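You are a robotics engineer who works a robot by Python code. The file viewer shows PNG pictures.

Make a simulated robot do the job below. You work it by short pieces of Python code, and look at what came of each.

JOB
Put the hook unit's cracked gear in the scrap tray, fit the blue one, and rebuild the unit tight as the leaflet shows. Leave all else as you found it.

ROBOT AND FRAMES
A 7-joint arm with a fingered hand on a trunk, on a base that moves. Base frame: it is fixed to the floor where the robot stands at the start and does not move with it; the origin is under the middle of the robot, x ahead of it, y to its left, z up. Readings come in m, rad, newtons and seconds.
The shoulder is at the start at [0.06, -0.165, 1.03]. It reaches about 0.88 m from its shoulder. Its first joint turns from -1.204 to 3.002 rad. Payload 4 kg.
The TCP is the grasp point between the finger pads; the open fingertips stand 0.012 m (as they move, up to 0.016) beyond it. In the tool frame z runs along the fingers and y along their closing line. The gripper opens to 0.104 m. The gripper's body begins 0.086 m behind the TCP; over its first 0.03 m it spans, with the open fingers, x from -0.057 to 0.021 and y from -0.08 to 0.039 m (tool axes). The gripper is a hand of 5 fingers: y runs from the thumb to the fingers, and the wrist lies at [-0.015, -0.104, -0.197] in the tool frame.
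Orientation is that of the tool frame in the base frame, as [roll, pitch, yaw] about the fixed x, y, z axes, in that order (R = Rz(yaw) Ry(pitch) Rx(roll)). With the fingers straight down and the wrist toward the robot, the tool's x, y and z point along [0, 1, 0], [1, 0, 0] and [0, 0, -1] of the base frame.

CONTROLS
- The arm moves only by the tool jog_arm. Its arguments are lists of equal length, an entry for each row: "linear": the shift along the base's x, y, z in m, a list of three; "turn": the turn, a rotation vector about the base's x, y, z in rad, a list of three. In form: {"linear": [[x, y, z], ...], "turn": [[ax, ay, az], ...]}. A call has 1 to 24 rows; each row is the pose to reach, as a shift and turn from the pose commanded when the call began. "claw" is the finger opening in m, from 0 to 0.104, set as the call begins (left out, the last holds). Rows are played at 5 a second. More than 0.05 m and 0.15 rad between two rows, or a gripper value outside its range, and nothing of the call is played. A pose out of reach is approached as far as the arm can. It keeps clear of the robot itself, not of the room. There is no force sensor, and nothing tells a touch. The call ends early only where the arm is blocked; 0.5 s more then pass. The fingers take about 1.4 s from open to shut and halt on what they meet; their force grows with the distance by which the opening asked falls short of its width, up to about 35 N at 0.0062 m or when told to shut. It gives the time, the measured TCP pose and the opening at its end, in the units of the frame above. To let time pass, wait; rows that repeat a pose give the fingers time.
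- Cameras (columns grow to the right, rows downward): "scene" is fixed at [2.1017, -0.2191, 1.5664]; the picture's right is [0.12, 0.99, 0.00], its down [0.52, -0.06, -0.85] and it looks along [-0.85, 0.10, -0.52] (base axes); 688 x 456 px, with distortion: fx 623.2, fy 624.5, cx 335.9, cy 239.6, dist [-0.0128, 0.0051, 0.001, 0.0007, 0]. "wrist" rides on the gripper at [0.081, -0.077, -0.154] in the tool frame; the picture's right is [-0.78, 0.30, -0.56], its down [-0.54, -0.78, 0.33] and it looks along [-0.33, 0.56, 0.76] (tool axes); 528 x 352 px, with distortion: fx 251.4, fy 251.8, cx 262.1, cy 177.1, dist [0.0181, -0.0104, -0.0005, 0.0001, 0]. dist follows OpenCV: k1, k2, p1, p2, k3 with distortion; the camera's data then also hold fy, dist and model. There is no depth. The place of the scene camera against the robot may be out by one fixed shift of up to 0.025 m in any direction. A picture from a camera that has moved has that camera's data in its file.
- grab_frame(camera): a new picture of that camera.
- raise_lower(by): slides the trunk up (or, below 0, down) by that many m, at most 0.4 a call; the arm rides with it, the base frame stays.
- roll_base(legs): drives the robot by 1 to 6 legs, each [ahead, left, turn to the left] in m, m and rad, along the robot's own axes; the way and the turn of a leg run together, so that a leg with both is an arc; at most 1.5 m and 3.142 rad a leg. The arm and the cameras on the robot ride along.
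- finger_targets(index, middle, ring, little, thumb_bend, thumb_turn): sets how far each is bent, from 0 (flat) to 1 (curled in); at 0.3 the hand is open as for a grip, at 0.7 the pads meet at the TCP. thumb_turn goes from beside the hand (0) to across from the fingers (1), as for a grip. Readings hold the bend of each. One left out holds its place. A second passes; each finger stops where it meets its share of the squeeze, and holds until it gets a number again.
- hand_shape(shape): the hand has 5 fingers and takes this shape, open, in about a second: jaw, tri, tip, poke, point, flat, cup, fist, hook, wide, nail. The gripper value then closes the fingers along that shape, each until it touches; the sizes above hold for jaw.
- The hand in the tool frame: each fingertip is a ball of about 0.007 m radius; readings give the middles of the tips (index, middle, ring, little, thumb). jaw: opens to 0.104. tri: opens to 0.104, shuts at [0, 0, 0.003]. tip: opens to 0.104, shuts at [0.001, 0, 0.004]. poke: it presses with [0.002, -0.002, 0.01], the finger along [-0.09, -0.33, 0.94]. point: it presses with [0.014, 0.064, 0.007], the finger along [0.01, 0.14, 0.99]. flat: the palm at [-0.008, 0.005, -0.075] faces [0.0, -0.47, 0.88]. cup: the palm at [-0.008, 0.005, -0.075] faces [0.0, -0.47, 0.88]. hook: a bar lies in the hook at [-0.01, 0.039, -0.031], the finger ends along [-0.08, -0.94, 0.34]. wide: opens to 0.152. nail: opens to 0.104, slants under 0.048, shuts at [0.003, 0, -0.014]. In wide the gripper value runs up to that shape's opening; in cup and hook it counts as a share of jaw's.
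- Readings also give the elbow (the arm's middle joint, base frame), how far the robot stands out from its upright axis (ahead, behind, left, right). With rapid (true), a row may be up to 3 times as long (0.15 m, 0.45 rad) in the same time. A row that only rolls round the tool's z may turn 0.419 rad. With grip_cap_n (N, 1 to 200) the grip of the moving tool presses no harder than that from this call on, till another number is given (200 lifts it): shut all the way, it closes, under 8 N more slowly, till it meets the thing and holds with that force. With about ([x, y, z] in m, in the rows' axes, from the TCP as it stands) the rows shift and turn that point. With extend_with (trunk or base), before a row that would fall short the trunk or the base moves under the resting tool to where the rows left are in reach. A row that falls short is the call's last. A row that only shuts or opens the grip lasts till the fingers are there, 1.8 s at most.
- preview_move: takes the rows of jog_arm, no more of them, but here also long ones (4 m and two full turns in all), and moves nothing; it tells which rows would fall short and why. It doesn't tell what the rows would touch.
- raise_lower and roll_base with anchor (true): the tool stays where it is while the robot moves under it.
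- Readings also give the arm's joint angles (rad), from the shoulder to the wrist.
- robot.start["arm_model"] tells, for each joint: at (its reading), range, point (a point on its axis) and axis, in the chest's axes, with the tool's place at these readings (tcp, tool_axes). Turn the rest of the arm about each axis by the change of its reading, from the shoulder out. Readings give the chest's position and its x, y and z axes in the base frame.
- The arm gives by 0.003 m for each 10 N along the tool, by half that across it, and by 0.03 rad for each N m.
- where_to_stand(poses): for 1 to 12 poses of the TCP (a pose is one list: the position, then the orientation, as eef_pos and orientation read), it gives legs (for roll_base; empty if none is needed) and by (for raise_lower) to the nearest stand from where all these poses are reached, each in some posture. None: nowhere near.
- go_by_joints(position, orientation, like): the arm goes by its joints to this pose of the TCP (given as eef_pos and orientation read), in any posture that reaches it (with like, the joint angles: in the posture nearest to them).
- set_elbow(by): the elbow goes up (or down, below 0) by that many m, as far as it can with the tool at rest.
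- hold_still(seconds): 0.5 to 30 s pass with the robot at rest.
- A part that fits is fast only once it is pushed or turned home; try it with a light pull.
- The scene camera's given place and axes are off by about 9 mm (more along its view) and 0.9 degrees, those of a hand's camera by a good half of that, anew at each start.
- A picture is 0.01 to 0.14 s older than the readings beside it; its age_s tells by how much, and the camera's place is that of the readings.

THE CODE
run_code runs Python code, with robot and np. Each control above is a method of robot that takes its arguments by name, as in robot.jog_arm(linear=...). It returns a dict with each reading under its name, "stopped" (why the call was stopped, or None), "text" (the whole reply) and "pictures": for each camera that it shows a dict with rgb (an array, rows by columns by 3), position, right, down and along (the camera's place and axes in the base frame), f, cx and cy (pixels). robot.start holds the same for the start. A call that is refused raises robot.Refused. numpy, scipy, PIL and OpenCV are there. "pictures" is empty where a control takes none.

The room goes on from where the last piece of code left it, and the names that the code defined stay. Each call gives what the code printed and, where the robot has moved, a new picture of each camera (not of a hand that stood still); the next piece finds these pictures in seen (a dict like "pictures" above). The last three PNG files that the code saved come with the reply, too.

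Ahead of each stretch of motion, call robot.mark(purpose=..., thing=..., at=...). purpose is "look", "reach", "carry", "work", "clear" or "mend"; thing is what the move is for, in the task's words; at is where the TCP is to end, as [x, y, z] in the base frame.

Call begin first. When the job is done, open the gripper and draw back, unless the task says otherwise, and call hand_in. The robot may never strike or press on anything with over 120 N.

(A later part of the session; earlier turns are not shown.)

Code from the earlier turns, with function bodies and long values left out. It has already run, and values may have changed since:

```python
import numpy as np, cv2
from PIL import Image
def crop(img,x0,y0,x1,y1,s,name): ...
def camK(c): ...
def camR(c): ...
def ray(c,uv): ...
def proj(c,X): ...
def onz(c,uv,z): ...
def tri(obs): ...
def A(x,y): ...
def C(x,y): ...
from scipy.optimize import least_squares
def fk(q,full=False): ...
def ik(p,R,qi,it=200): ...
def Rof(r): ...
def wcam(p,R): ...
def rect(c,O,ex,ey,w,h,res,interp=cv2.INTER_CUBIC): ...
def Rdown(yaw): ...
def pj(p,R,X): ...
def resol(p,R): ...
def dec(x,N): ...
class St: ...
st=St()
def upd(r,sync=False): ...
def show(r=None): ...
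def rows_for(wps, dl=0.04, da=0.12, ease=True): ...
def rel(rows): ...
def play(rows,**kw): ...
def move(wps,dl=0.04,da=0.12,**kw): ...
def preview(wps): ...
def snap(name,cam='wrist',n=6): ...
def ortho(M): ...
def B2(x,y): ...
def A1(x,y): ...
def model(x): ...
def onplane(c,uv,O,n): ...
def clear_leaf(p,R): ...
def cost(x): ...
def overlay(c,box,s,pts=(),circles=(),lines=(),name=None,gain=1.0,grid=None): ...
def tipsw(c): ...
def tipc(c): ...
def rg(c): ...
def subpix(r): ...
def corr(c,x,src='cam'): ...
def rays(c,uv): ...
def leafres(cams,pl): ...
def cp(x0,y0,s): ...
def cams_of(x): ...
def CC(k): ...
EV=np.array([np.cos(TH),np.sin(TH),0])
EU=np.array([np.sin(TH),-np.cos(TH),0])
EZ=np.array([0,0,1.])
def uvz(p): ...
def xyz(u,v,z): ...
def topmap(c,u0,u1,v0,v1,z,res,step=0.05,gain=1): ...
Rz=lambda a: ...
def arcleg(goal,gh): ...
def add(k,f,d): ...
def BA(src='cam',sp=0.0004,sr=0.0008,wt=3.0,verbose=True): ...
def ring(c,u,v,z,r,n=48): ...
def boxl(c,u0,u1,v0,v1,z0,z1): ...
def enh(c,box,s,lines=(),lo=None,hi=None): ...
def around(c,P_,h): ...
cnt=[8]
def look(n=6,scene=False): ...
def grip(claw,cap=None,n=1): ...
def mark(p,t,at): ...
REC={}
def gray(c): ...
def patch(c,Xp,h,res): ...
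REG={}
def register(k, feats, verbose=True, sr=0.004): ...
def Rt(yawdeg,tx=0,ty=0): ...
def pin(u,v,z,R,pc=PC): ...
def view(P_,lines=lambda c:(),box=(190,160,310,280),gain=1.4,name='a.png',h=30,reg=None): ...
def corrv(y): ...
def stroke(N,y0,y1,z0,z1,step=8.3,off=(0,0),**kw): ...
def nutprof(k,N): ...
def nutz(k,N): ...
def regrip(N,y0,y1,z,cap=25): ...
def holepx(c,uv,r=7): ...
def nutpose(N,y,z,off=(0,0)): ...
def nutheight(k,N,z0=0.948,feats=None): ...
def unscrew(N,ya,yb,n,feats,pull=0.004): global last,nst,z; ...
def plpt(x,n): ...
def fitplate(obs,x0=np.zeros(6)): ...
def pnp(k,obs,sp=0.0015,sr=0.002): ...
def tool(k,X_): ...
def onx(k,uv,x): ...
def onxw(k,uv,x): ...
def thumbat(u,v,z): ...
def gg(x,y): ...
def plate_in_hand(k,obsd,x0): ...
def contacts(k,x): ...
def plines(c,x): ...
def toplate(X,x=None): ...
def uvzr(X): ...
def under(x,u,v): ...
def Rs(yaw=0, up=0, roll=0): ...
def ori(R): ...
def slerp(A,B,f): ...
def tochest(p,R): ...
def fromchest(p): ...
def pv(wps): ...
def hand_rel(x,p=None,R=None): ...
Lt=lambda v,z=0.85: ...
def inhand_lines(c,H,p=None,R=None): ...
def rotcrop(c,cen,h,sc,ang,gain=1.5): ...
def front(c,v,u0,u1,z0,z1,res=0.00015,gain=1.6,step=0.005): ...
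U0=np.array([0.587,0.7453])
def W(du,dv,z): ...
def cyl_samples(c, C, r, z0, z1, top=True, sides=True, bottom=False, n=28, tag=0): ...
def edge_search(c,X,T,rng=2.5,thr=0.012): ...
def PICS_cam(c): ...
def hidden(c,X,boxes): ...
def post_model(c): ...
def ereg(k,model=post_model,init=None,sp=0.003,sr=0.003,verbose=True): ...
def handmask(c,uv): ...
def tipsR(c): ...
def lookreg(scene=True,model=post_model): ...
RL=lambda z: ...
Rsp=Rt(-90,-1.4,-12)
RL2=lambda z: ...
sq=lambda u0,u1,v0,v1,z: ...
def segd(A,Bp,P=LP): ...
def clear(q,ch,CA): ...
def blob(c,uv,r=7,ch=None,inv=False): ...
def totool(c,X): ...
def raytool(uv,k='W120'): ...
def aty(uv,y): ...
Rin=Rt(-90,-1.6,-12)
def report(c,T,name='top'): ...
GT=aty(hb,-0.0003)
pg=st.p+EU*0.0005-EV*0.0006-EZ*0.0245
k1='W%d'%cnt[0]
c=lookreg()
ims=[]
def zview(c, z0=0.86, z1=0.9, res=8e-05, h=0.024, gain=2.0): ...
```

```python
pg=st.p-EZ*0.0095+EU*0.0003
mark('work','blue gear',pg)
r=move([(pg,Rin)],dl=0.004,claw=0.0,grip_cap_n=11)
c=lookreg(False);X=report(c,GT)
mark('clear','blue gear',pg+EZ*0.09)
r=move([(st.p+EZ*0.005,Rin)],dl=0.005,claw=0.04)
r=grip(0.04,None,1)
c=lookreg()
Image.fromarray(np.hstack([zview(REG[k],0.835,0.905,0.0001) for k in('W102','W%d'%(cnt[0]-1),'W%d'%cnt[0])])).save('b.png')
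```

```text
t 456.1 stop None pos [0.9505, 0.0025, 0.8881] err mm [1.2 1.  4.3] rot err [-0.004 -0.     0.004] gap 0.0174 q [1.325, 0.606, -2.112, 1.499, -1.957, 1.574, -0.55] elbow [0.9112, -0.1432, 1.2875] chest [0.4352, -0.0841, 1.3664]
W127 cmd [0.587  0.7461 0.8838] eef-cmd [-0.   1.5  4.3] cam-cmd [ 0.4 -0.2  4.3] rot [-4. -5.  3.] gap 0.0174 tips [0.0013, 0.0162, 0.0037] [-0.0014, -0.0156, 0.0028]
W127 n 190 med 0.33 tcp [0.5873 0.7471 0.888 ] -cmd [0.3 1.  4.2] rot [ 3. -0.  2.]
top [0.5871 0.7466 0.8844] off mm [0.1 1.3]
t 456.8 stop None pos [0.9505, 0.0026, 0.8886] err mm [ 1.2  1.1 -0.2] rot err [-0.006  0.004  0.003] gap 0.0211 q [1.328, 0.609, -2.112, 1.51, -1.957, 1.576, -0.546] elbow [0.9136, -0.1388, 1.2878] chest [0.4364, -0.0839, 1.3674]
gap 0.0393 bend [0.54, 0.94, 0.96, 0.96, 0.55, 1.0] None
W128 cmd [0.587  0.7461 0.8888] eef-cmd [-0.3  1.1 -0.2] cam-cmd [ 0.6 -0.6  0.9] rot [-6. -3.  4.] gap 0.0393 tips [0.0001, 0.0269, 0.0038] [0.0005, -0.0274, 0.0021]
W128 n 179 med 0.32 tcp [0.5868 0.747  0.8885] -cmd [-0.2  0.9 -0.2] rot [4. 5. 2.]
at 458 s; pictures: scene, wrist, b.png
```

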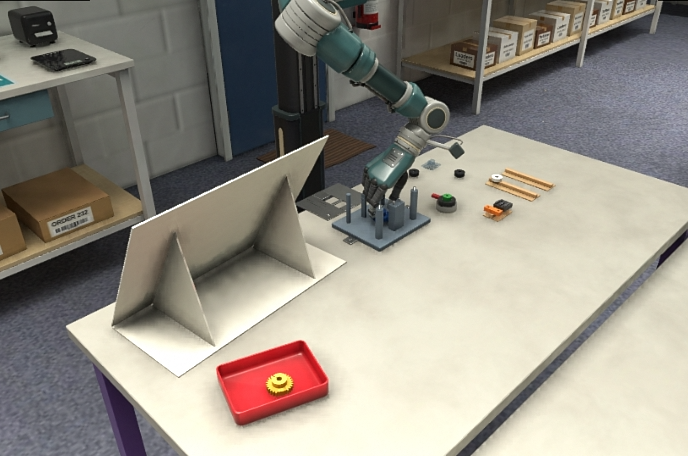

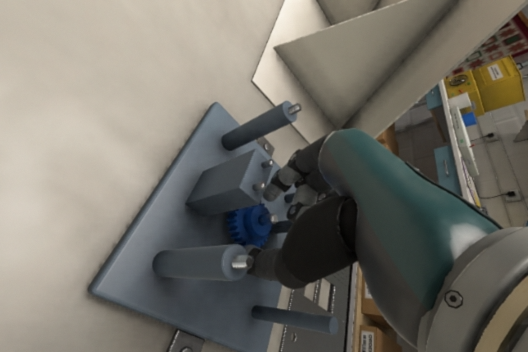

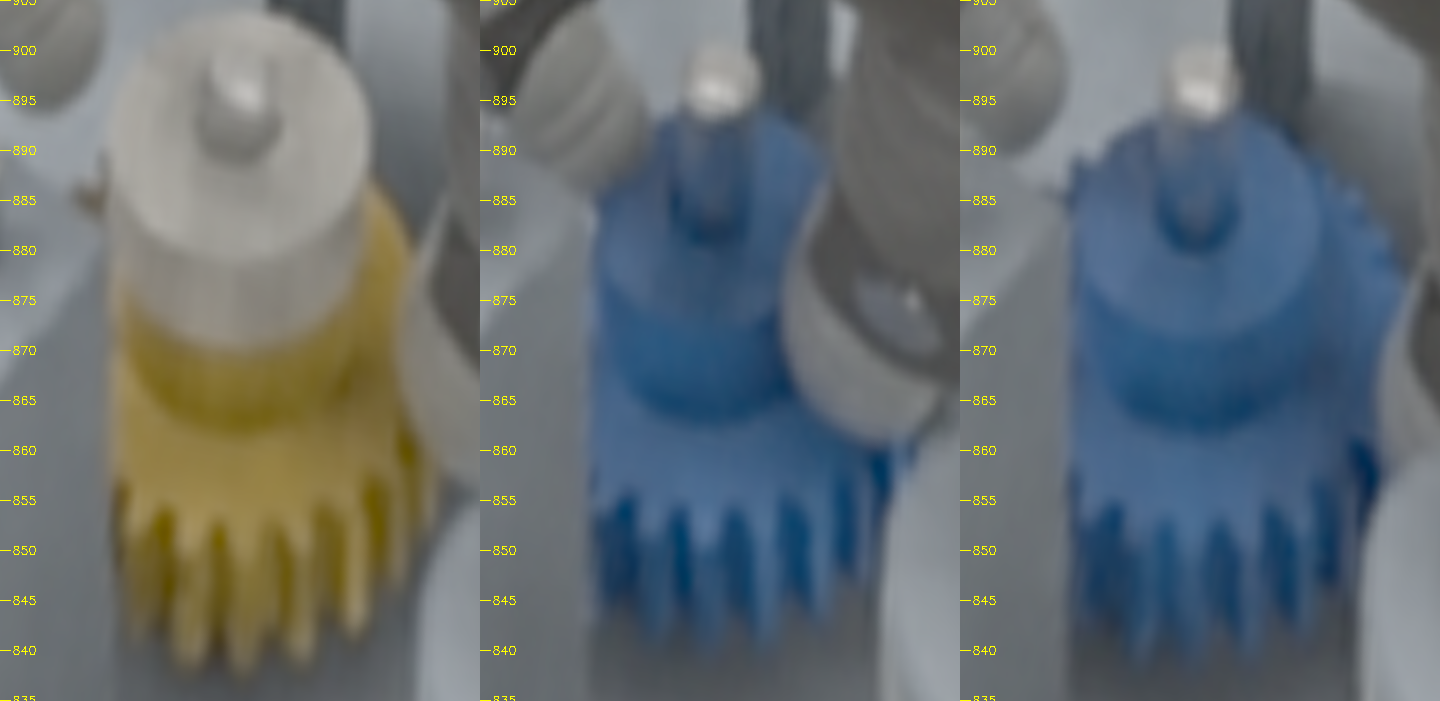

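```python
k_,p_,R_=REC['sp_rest']
w=[(st.p+EZ*0.06,st.R),(xyz(0.555,0.752,0.98),Rsp),(xyz(0.40,0.785,0.975),Rt(-72,-1.4,-12)),(xyz(0.26,0.818,0.92),R_),(p_+EZ*0.012,R_)]
print(pv(w+[(p_,R_)]))
mark('reach','white spacer ring',p_)
r=move(w,dl=0.042)
c=look(scene=True)
def rel_target(c,cref,Xref_tool,uv):
    # the same point was at Xref_tool in the reference picture; now seen at uv, at the same height in the room
    t0,R0=PICS_cam(cref);z=(t0+R0@Xref_tool)[2];t1,R1=PICS_cam(c);X=onz(c,uv,z);return X-R1@Xref_tool-t1
hb=blob(c,proj(c,PICS_cam(CC('W107'))[0]+PICS_cam(CC('W107'))[1]@aty((263.9,221.7),-0.0015))[0],6.5)[0];print(hb)
d=rel_target(c,CC('W107'),aty((263.9,221.7),-0.0015),hb);print(np.round(uvz(d)*1e3,1))
overlay(c,(210,180,300,270),8,pts=[hb],name='a.png',gain=1.4)
```

```text
every row is in reach
t 461.2 stop None pos [0.7969, 0.3166, 0.8817] err mm [-0.1  0.3  0.2] rot err [ 0.001 -0.001  0.   ] gap 0.0395 q [1.086, -0.262, -1.824, 0.712, -2.283, 1.672, -1.026] elbow [0.7366, 0.0885, 1.2124] chest [0.436, -0.0819, 1.3678]
W129 cmd [0.2455 0.8215 0.8815] eef-cmd [-0.3  0.1  0.2] cam-cmd [ 2.2 -0.3 -0.2] rot [1. 1. 1.] gap 0.0395 tips [0.0001, 0.0269, 0.0038] [0.0005, -0.0274, 0.0021]
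[252.322  224.6663]
[ -1.6  -0.3 -12. ]
at 461 s; pictures: scene, wrist, a.png
```

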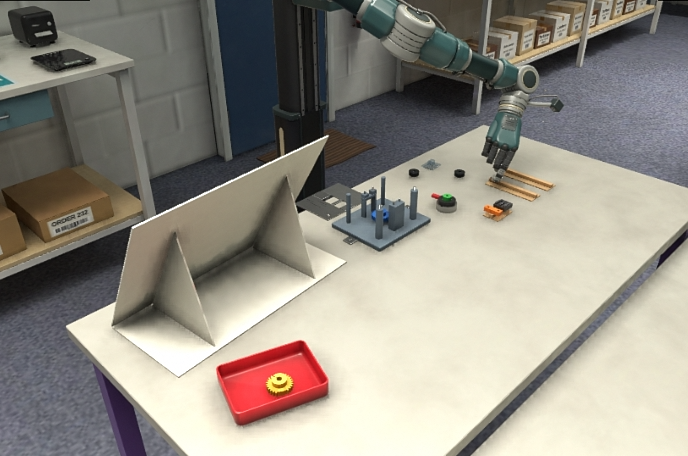

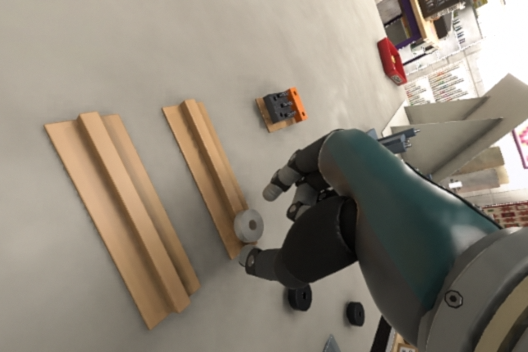

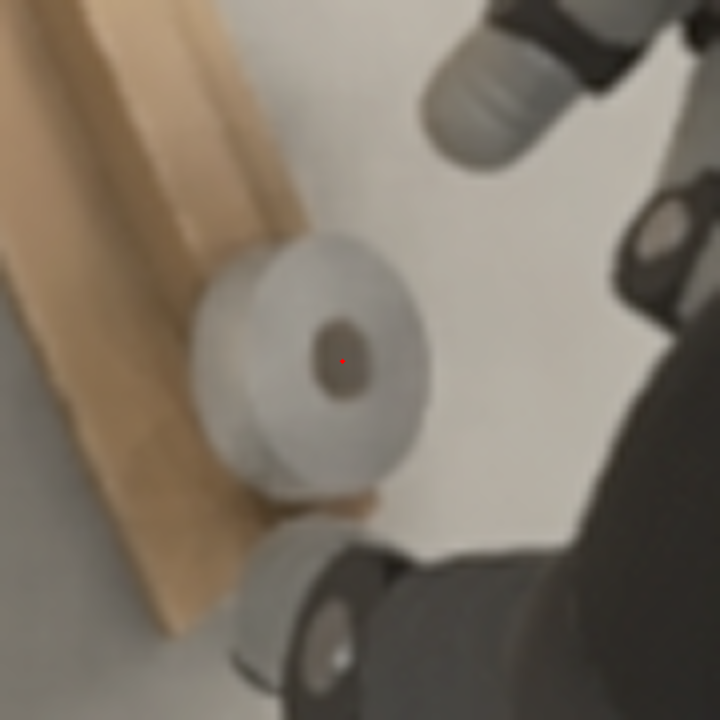

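```python
pg=st.p+d-EZ*0.0003
mark('reach','white spacer ring',pg)
r=move([(pg,st.R)],dl=0.007)
c=look();print(blob(c,(264,221.5),7))
r=grip(0.0,10,1)
c=look();print(blob(c,(264,221.5),7));k1='W%d'%cnt[0]
mark('carry','white spacer ring',xyz(0.588,0.746,0.893))
r=move([(st.p+EZ*0.02,st.R)],dl=0.012)
c=look();hb=blob(c,(264,221.5),7)[0];print(hb)
Image.fromarray(np.hstack([overlay(CC(k),(235,185,285,265),10,gain=1.6,grid=5) for k in('W104',k1,'W%d'%cnt[0])])).save('a.png')
```

```text
t 462.0 stop None pos [0.7965, 0.3172, 0.8691] err mm [ 0.8 -0.2 -0.1] rot err [ 0.001 -0.001  0.001] gap 0.0395 q [1.037, -0.293, -1.784, 0.628, -2.353, 1.648, -1.061] elbow [0.723, 0.0883, 1.2017] chest [0.4366, -0.0814, 1.369]
W130 cmd [0.2439 0.8212 0.8692] eef-cmd [ 0.6  0.5 -0.1] cam-cmd [-0.4 -0.3 -0.2] rot [ 1. -1.  0.] gap 0.0395 tips [0.0001, 0.0269, 0.0038] [0.0005, -0.0274, 0.0021]
(array([264.7278, 221.4204]), np.float32(4.1521063))
gap 0.0201 bend [0.62, 0.96, 0.98, 0.99, 0.62, 1.0] None
W131 cmd [0.2439 0.8212 0.8692] eef-cmd [ 0.6  0.5 -0.1] cam-cmd [-0.2 -0.3 -0.1] rot [ 2. -0.  1.] gap 0.0201 tips [0.0009, 0.0174, 0.0045] [0.0012, -0.0173, 0.0028]
(array([265.1402, 220.1926]), np.float32(4.051747))
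t 464.5 stop None pos [0.7967, 0.3171, 0.8894] err mm [ 1.  -0.3  0.2] rot err [ 0.001 -0.001  0.   ] gap 0.0198 q [1.075, -0.251, -1.77, 0.733, -2.335, 1.702, -1.035] elbow [0.7404, 0.0837, 1.2093] chest [0.4369, -0.0815, 1.369]
W132 cmd [0.2439 0.8212 0.8892] eef-cmd [0.8 0.6 0.2] cam-cmd [ 1.1 -0.6  0. ] rot [1. 1. 1.] gap 0.0198 tips [0.0009, 0.0174, 0.0045] [0.0002, -0.0165, 0.003]
[265.2636 219.9812]
at 464 s; pictures: scene, wrist, a.png
```

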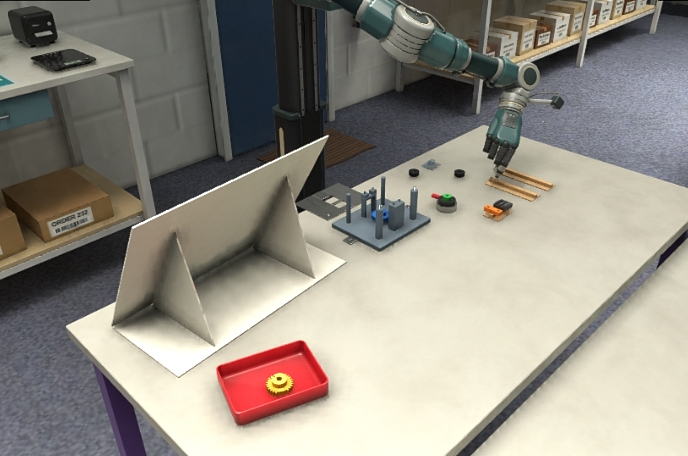

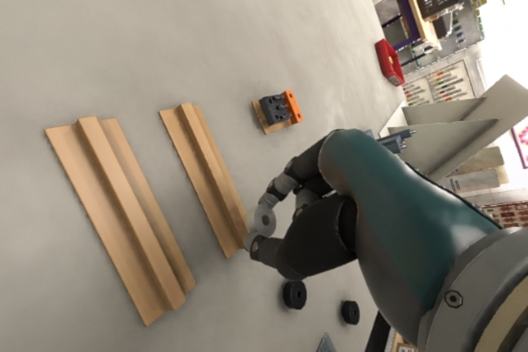

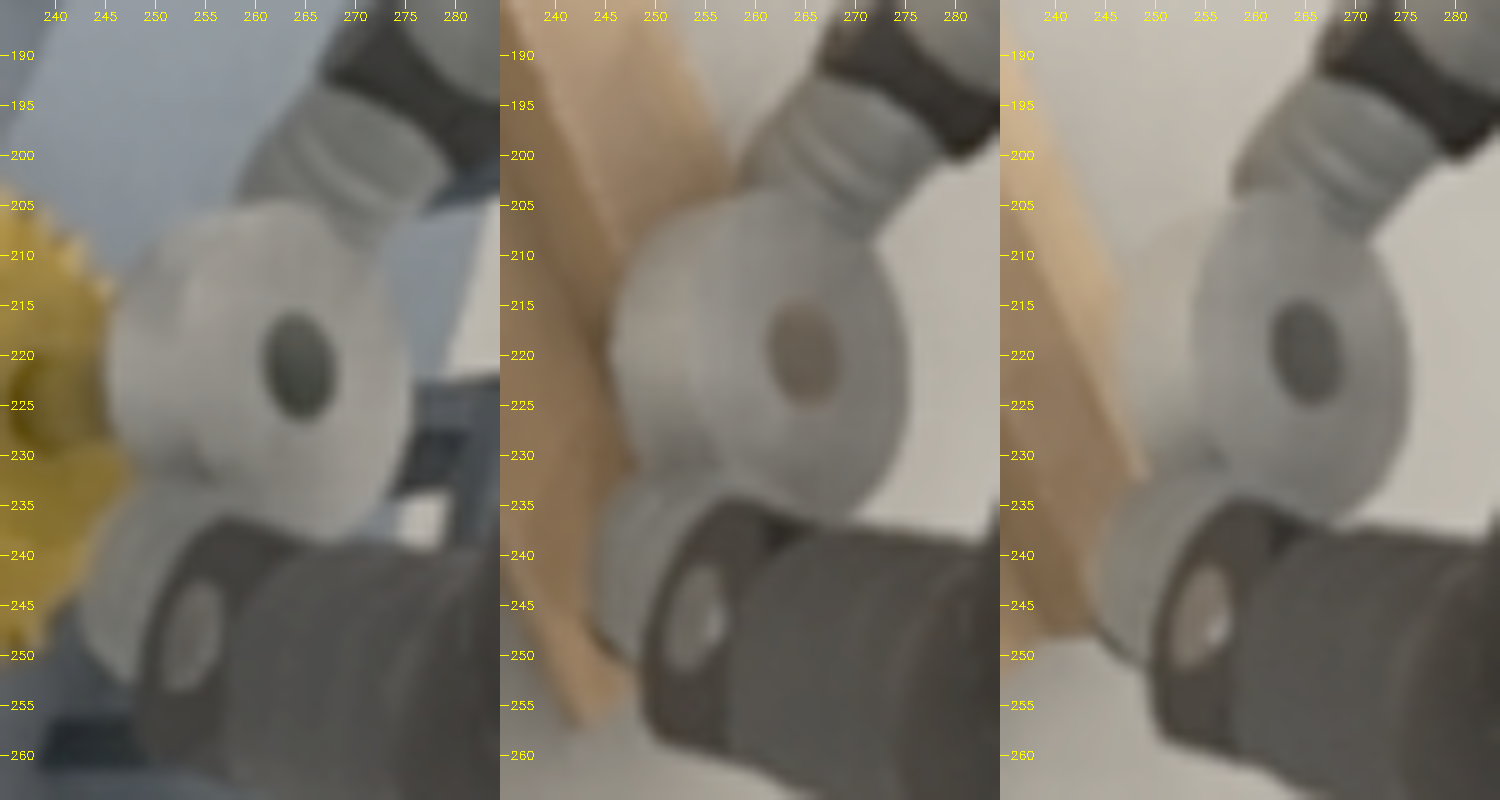

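```python
ST=aty(hb,-0.0002);print(ST*1e3)
pg=xyz(0.587,0.7453,0.9085)-Rsp@ST+EU*(-0.0003)+EV*0.0003
w=[(xyz(0.29,0.81,0.945),Rt(-62,-1.4,-12)),(xyz(0.42,0.78,0.98),Rt(-76,-1.4,-12)),(xyz(0.575,0.75,0.98),Rsp),(pg+EZ*0.03,Rsp),(pg,Rsp)]
print(pv(w))
mark('carry','white spacer ring',pg-EZ*0.0155)
r=move(w,dl=0.036)
c=lookreg();s=CC('S%d'%cnt[0])
hb=blob(c,(265,220),7)[0];print(hb);X=report(c,aty(hb,-0.0002))
u_,v_,z_=uvz(X)
a=overlay(c,(215,180,295,270),10,lines=[ring(c,*U0,0.897,0.0037),ring(c,*U0,0.885,0.012),ring(c,u_,v_,z_,0.013),ring(c,u_,v_,z_-0.008,0.013)],gain=1.6)
b=overlay(s,(360,180,400,225),20,lines=[ring(s,u_,v_,z_,0.013),ring(s,u_,v_,z_-0.008,0.013)],gain=1.3)
Image.fromarray(np.hstack([a,b])).save('a.png')
```

```text
[-1.5526 -0.2     0.637 ]
every row is in reach
t 468.2 stop None pos [0.9525, 0.0005, 0.9071] err mm [ 2.3 -1.8 -1.7] rot err [-0.002 -0.001  0.003] gap 0.0197 q [1.328, 0.654, -2.049, 1.56, -1.983, 1.634, -0.557] elbow [0.9145, -0.1555, 1.2918] chest [0.4381, -0.0841, 1.3671]
W133 cmd [0.5869 0.7473 0.9088] eef-cmd [ 2.9  0.7 -1.7] cam-cmd [ 2.1 -2.1 -1.7] rot [ 0. -2.  5.] gap 0.0197 tips [0.0009, 0.0174, 0.0045] [0.0011, -0.0163, 0.0032]
W133 n 191 med 0.35 tcp [0.5888 0.7473 0.9074] -cmd [ 1.9  0.  -1.4] rot [1. 4. 4.]
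[264.3803 219.7047]
top [0.5886 0.7462 0.9065] off mm [1.6 0.9]
at 468 s; pictures: scene, wrist, a.png
```

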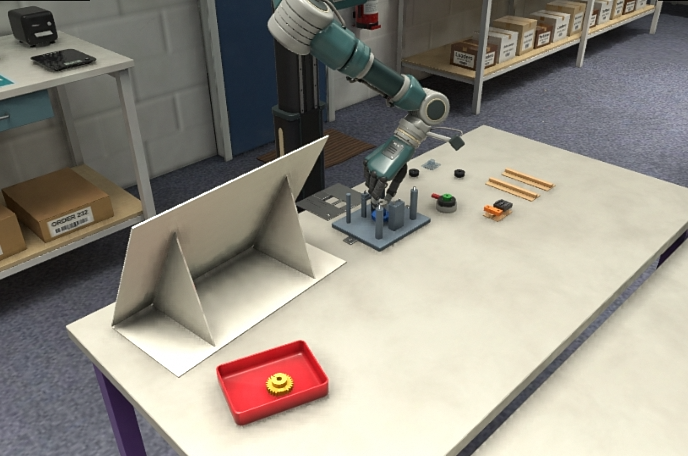

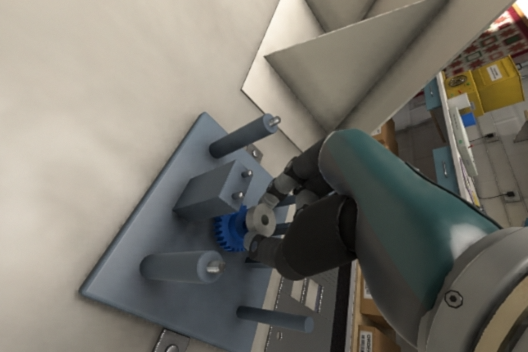

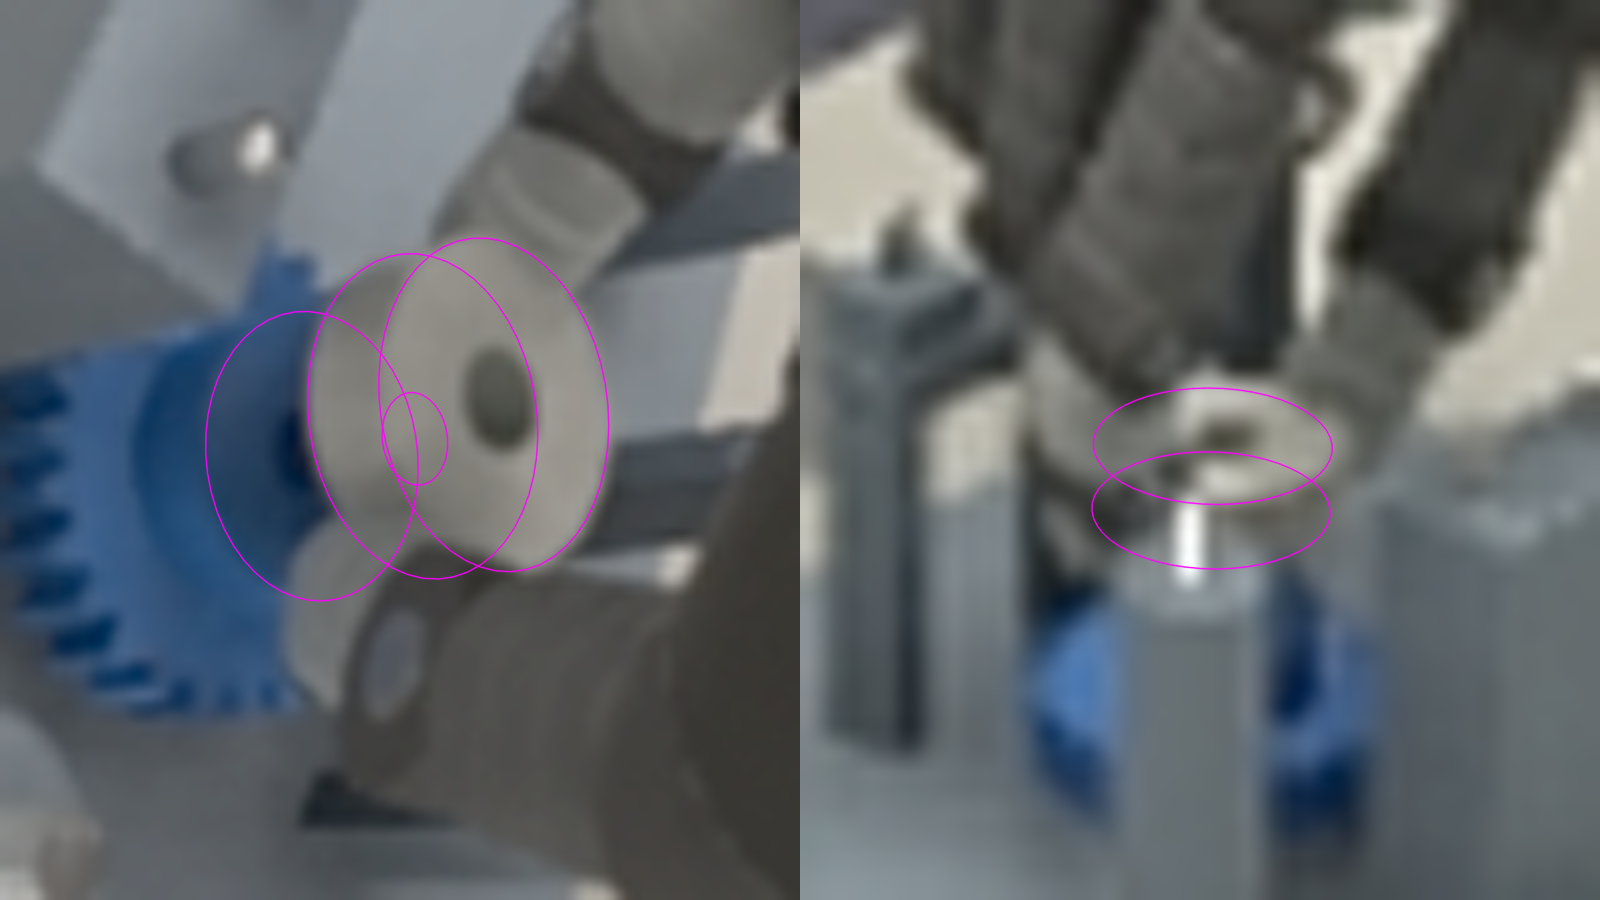

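```python
p1=st.p-EU*0.0015-EV*0.0012
r=move([(p1,Rsp)],dl=0.003)
c=lookreg(False);hb=blob(c,(265,220),7)[0];print(hb);X=report(c,aty(hb,-0.0002))
off=uvz(X)[:2]-U0
if np.linalg.norm(off)<0.001:
    r=move([(st.p-EZ*0.005,Rsp)],dl=0.003)
    c=lookreg();hb=blob(c,(265,220),7)[0];print(hb);X=report(c,ST)
Image.fromarray(np.hstack([overlay(CC(k),(225,185,285,265),10,gain=1.6,grid=5) for k in('W133','W%d'%cnt[0])])).save('a.png')
```

```text
t 468.9 stop None pos [0.9496, 0.0016, 0.9089] err mm [ 1.3 -1.2  0.1] rot err [-0.002 -0.001  0.003] gap 0.0195 q [1.33, 0.653, -2.049, 1.567, -1.981, 1.637, -0.55] elbow [0.9144, -0.1554, 1.2885] chest [0.4381, -0.084, 1.3671]
W134 cmd [0.5854 0.7461 0.9088] eef-cmd [1.7 0.3 0.1] cam-cmd [ 1.6 -1.5 -1.2] rot [-3. -2.  5.] gap 0.0195 tips [0.0005, 0.0163, 0.0038] [-0.0002, -0.0181, 0.0033]
W134 n 188 med 0.28 tcp [0.586  0.7463 0.9079] -cmd [ 0.7  0.2 -0.9] rot [5. 3. 2.]
[264.2019 220.7927]
top [0.5859 0.7437 0.9057] off mm [-1.1 -1.6]
at 469 s; pictures: scene, wrist, a.png
```

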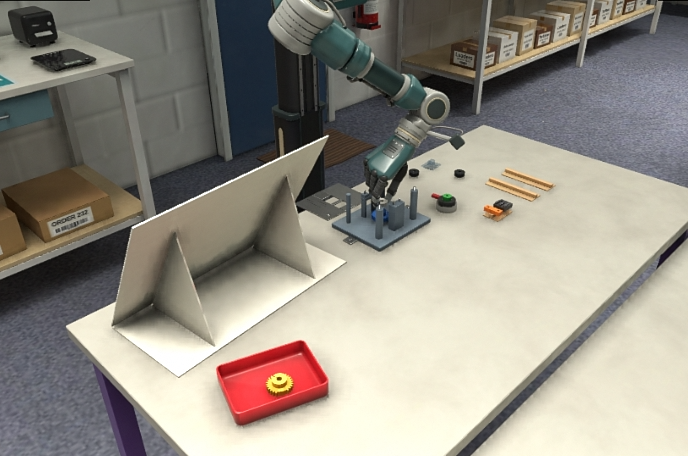

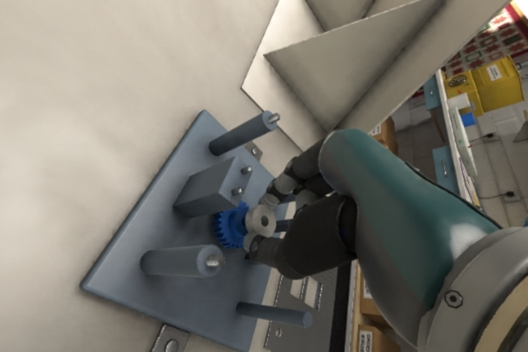

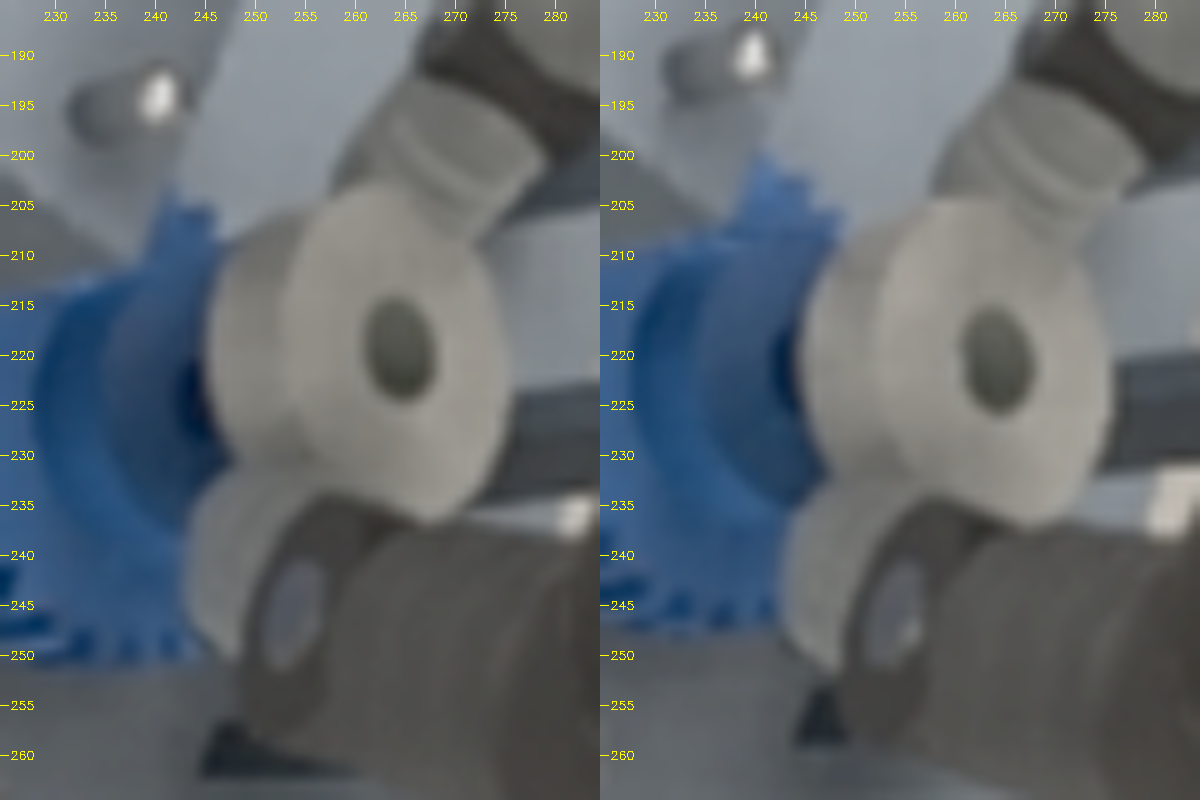

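```python
def inhand(hb,hb0,T0):
    # the pinch wanders along its closing line: explain the pixel shift by y (mostly) and x
    c_=CC('W120');t,R_=PICS_cam(c_);f=lambda d:np.r_[(proj(c_,t+R_@(T0+d))[0]-proj(c_,t+R_@T0)[0]-(hb-hb0))/0.1,d/np.array([0.0006,0.001,0.0004])]
    return T0+least_squares(f,np.zeros(3),x_scale=0.001).x
ST0=aty((264.4,221.45),-0.0015);hb0=np.array([264.4,221.45])
print(inhand(hb,hb0,ST0)*1e3);X=report(c,inhand(hb,hb0,ST0))
p1=st.p+EU*0.0012+EV*0.0005+EZ*0.0003
r=move([(p1,Rsp)],dl=0.003)
c=lookreg(False);hb=blob(c,(265,220),7)[0];print(hb);X=report(c,inhand(hb,hb0,ST0))
```

```text
[-1.1126 -1.0827  1.0505]
top [0.585  0.7449 0.9071] off mm [-2.  -0.4]
t 469.3 stop None pos [0.9507, 0.002, 0.9086] err mm [ 1.3 -0.1 -0.5] rot err [-0.002 -0.001  0.003] gap 0.0195 q [1.33, 0.654, -2.049, 1.566, -1.981, 1.637, -0.555] elbow [0.916, -0.1552, 1.2949] chest [0.4382, -0.0841, 1.3671]
W135 cmd [0.5866 0.7466 0.9091] eef-cmd [ 0.9  0.9 -0.5] cam-cmd [ 0.2 -0.5 -1.5] rot [ 1. -1.  3.] gap 0.0195 tips [0.0005, 0.0163, 0.0038] [-0.0002, -0.0181, 0.0033]
W135 n 192 med 0.33 tcp [0.5873 0.7469 0.9083] -cmd [ 0.7  0.4 -0.8] rot [7. 4. 2.]
[264.2053 220.8683]
top [0.5862 0.7456 0.9074] off mm [-0.8  0.3]
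at 469 s; pictures: scene, wrist
```

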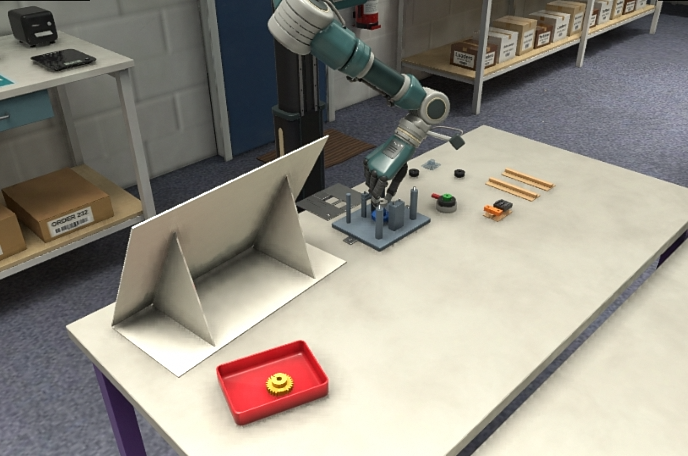

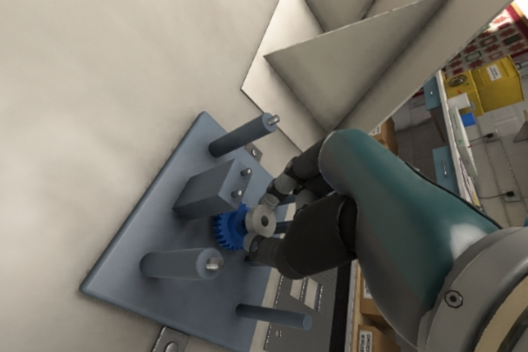

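```python
r=move([(st.p+EU*0.0005-EZ*0.001,Rsp),(st.p+EU*0.0005-EZ*0.006,Rsp)],dl=0.003)
c=lookreg(False);hb=blob(c,(265,220),7)[0];print(hb);X=report(c,inhand(hb,hb0,ST0));k1='W%d'%cnt[0]
if abs(c['tcpr'][2]-st.p[2]+0.0008)<0.0013 and np.linalg.norm(hb-hb0)<1.6:
    pg=st.p-EZ*(X[2]-0.893+0.002)
    mark('work','white spacer ring',pg)
    r=move([(pg,Rsp)],dl=0.004)
    c=lookreg();X=report(c,ST0)
Image.fromarray(np.hstack([overlay(CC(k),(225,185,285,265),8,gain=1.6,grid=5) for k in('W103',k1,'W%d'%cnt[0])])).save('a.png')
```

```text
t 470.6 stop None pos [0.9517, 0.0006, 0.9035] err mm [ 2.  -1.1  0.4] rot err [-0.003 -0.     0.003] gap 0.0196 q [1.321, 0.648, -2.051, 1.552, -1.984, 1.63, -0.557] elbow [0.9124, -0.1548, 1.2908] chest [0.438, -0.0846, 1.3671]
W136 cmd [0.5871 0.7466 0.9031] eef-cmd [2.1 0.8 0.4] cam-cmd [ 0.9 -2.2  0.6] rot [-3. -4.  1.] gap 0.0196 tips [0.0005, 0.0163, 0.0038] [-0.0002, -0.0181, 0.0033]
W136 n 183 med 0.28 tcp [0.5879 0.7469 0.904 ] -cmd [0.8 0.4 0.9] rot [8. 3. 2.]
[264.6639 220.6751]
top [0.5871 0.7454 0.9034] off mm [0.1 0.1]
at 471 s; pictures: scene, wrist, a.png
```

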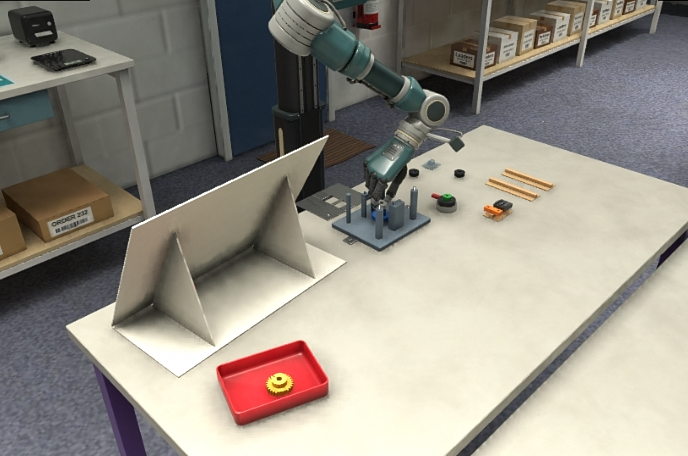

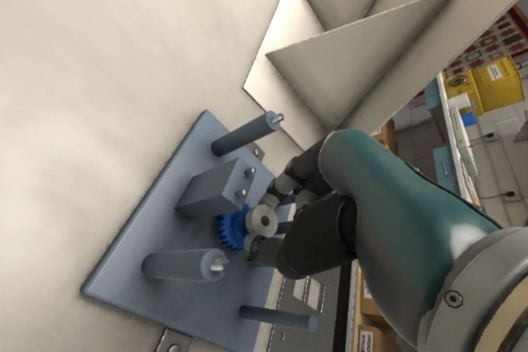

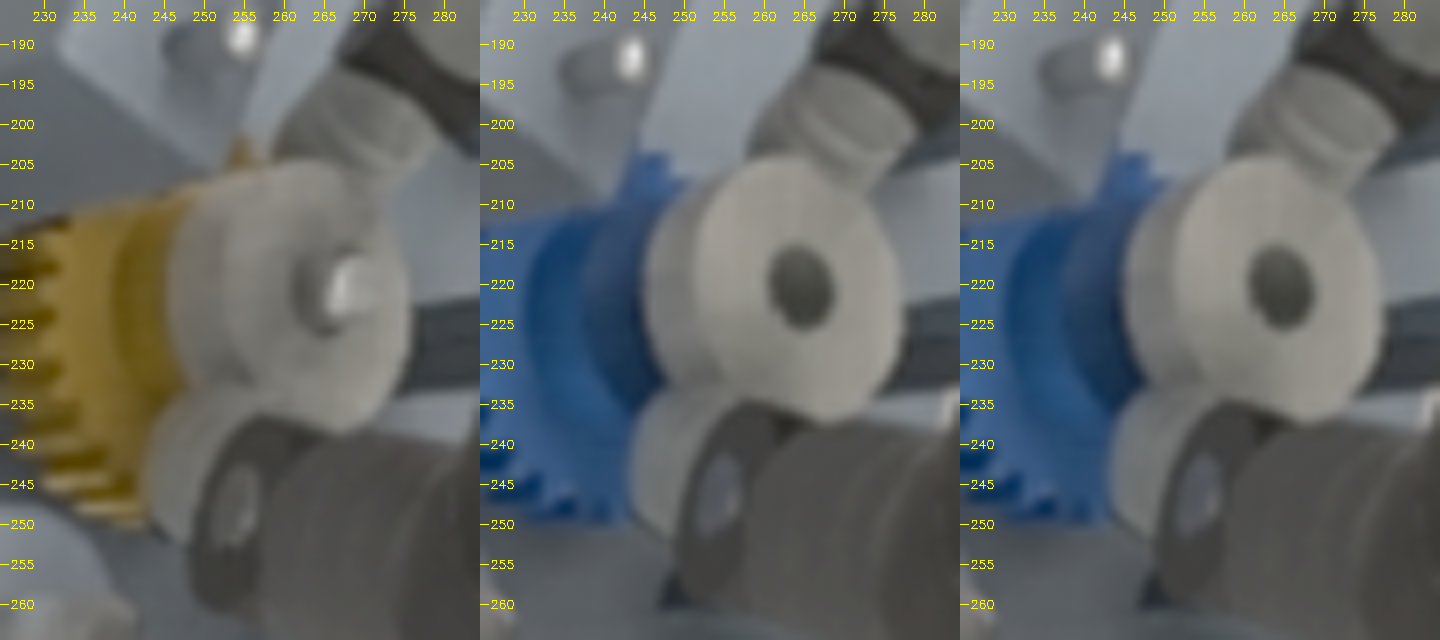

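```python
mark('work','white spacer ring',st.p-EZ*0.011)
r=move([(st.p-EV*0.0012,Rsp)],dl=0.003)
c=lookreg(True);hb=blob(c,(265,220),7)[0];print(hb);X=report(c,inhand(hb,hb0,ST0));s=CC('S%d'%cnt[0])
Image.fromarray(np.hstack([overlay(CC(k),(225,185,285,265),10,gain=1.6,grid=5) for k in('W136','W%d'%cnt[0])])).save('a.png')
Image.fromarray(np.hstack([overlay(CC(k),(365,185,395,220),20,gain=1.3) for k in('S133','S%d'%cnt[0])])).save('b.png')
```

```text
t 471.1 stop None pos [0.9494, 0.0008, 0.9028] err mm [ 0.6 -0.2 -0.3] rot err [-0.002 -0.001  0.003] gap 0.0196 q [1.321, 0.651, -2.051, 1.559, -1.986, 1.63, -0.55] elbow [0.9126, -0.1564, 1.2917] chest [0.4382, -0.0837, 1.3671]
W137 cmd [0.5871 0.7454 0.9031] eef-cmd [ 0.5  0.4 -0.3] cam-cmd [ 0.9 -0.8  0.4] rot [-1. -4.  4.] gap 0.0196 tips [0.0005, 0.0163, 0.0038] [-0.0002, -0.0181, 0.0033]
W137 n 184 med 0.31 tcp [0.5879 0.7457 0.9031] -cmd [ 0.8  0.4 -0. ] rot [9. 3. 4.]
[264.2945 220.5839]
top [0.587  0.7444 0.9023] off mm [ 0.  -0.9]
at 471 s; pictures: scene, wrist, a.png, b.png
```

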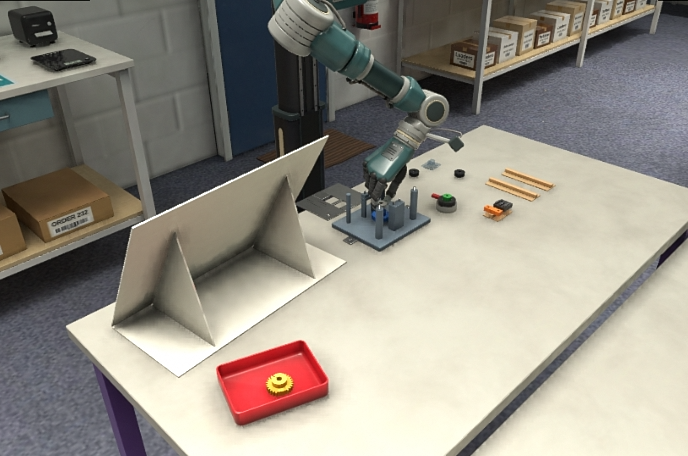

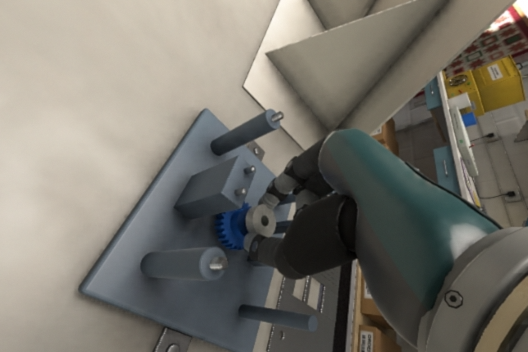

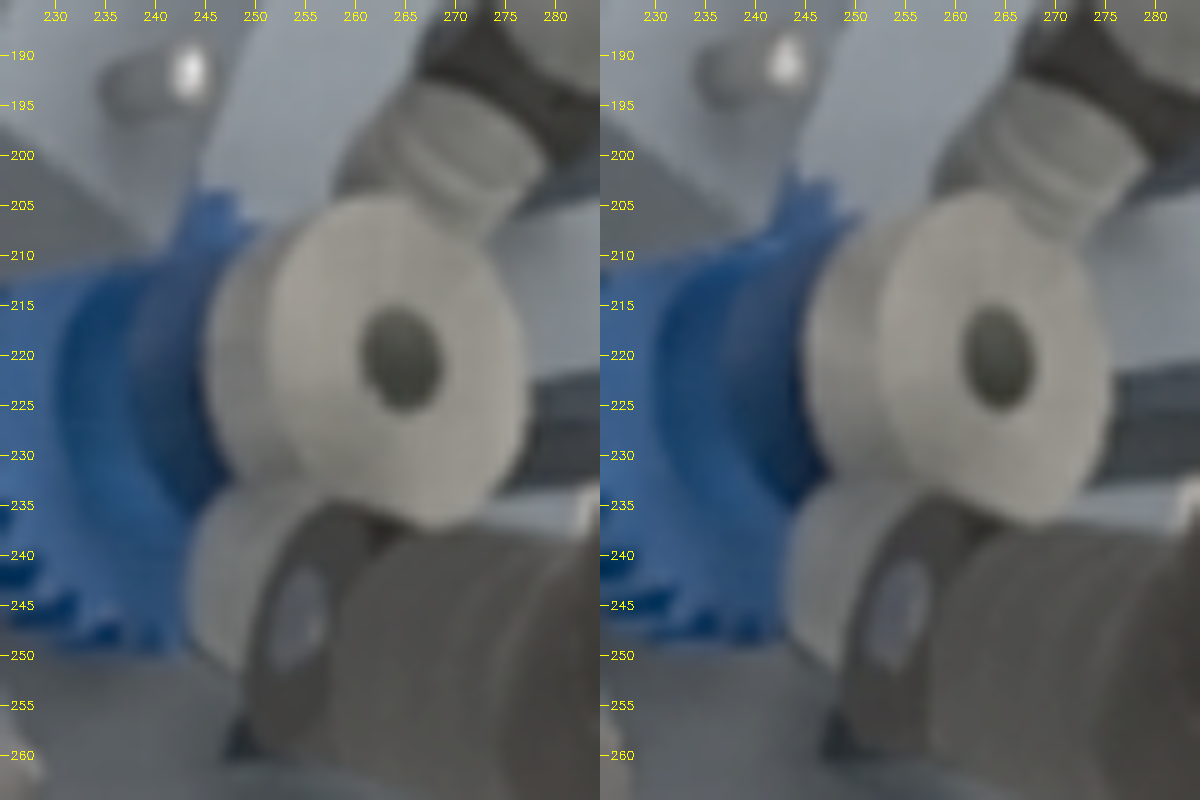

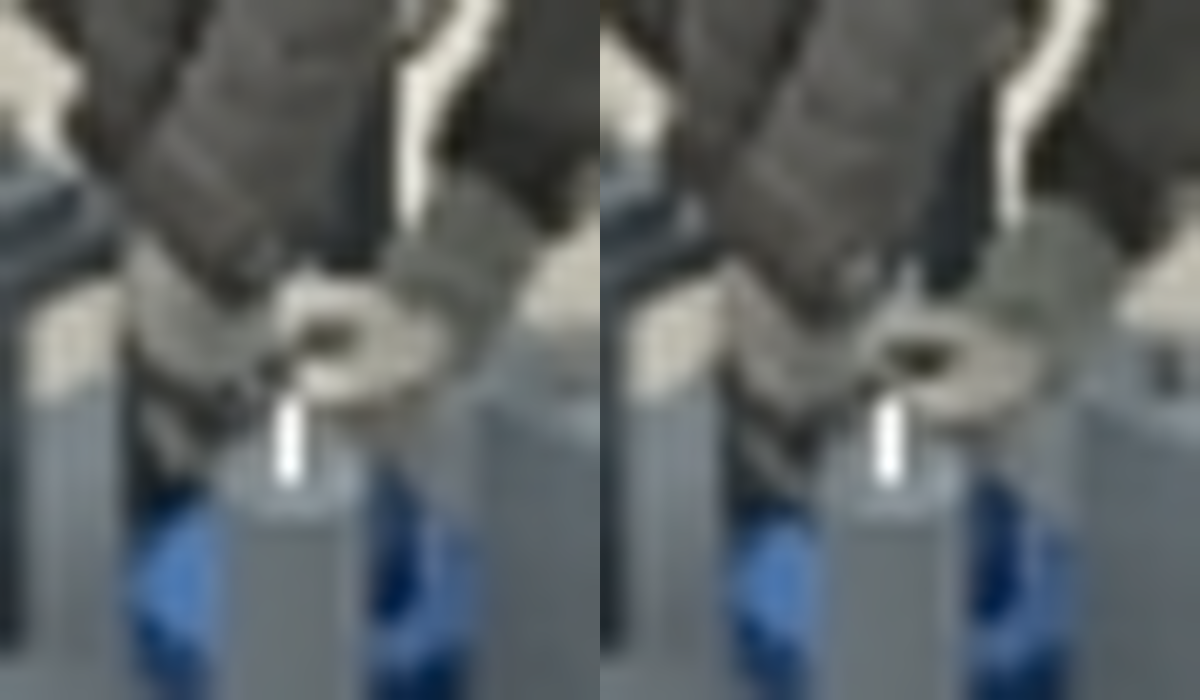

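```python
pg=st.p-EZ*0.0115
mark('work','white spacer ring',pg)
r=move([(pg,Rsp)],dl=0.004)
c=lookreg(False);k1='W%d'%cnt[0]
mark('clear','white spacer ring',pg+EZ*0.09)
r=move([(st.p+EZ*0.002,Rsp)],claw=0.04)
r=grip(0.04,None,1)
c=lookreg()
Image.fromarray(np.hstack([zview(REG[k],0.835,0.91,0.0001) for k in('W102',k1,'W%d'%cnt[0])])).save('b.png')
```

```text
t 472.2 stop None pos [0.9503, 0.0007, 0.8924] err mm [ 1.5 -0.3  0.8] rot err [-0.003 -0.     0.003] gap 0.0196 q [1.299, 0.635, -2.054, 1.527, -1.993, 1.613, -0.553] elbow [0.9134, -0.1497, 1.2824] chest [0.4379, -0.0839, 1.3671]
W138 cmd [0.5871 0.7454 0.8916] eef-cmd [1.2 1.  0.8] cam-cmd [ 1.4 -1.1  1.5] rot [-1. -3.  3.] gap 0.0196 tips [0.0011, 0.0176, 0.0045] [0.0003, -0.0166, 0.0032]
W138 n 184 med 0.32 tcp [0.5875 0.7461 0.892 ] -cmd [0.4 0.7 0.4] rot [8. 3. 3.]
t 472.8 stop None pos [0.9488, 0.0008, 0.8926] err mm [ 0.  -0.2 -1. ] rot err [-0.002 -0.002  0.005] gap 0.0224 q [1.3, 0.635, -2.054, 1.531, -1.993, 1.613, -0.552] elbow [0.9138, -0.1487, 1.2819] chest [0.4377, -0.0835, 1.3671]
gap 0.0393 bend [0.54, 0.93, 0.97, 0.97, 0.55, 1.0] None
W139 cmd [0.5871 0.7454 0.8936] eef-cmd [ 0.3  0.1 -0.7] cam-cmd [-0.9 -1.  -0.6] rot [-2. -2.  3.] gap 0.0393 tips [0.0004, 0.0263, 0.0038] [0.0001, -0.0282, 0.003]
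W139 n 181 med 0.32 tcp [0.5868 0.746  0.8928] -cmd [-0.3  0.6 -0.8] rot [9. 5. 4.]
at 474 s; pictures: scene, wrist, b.png
```

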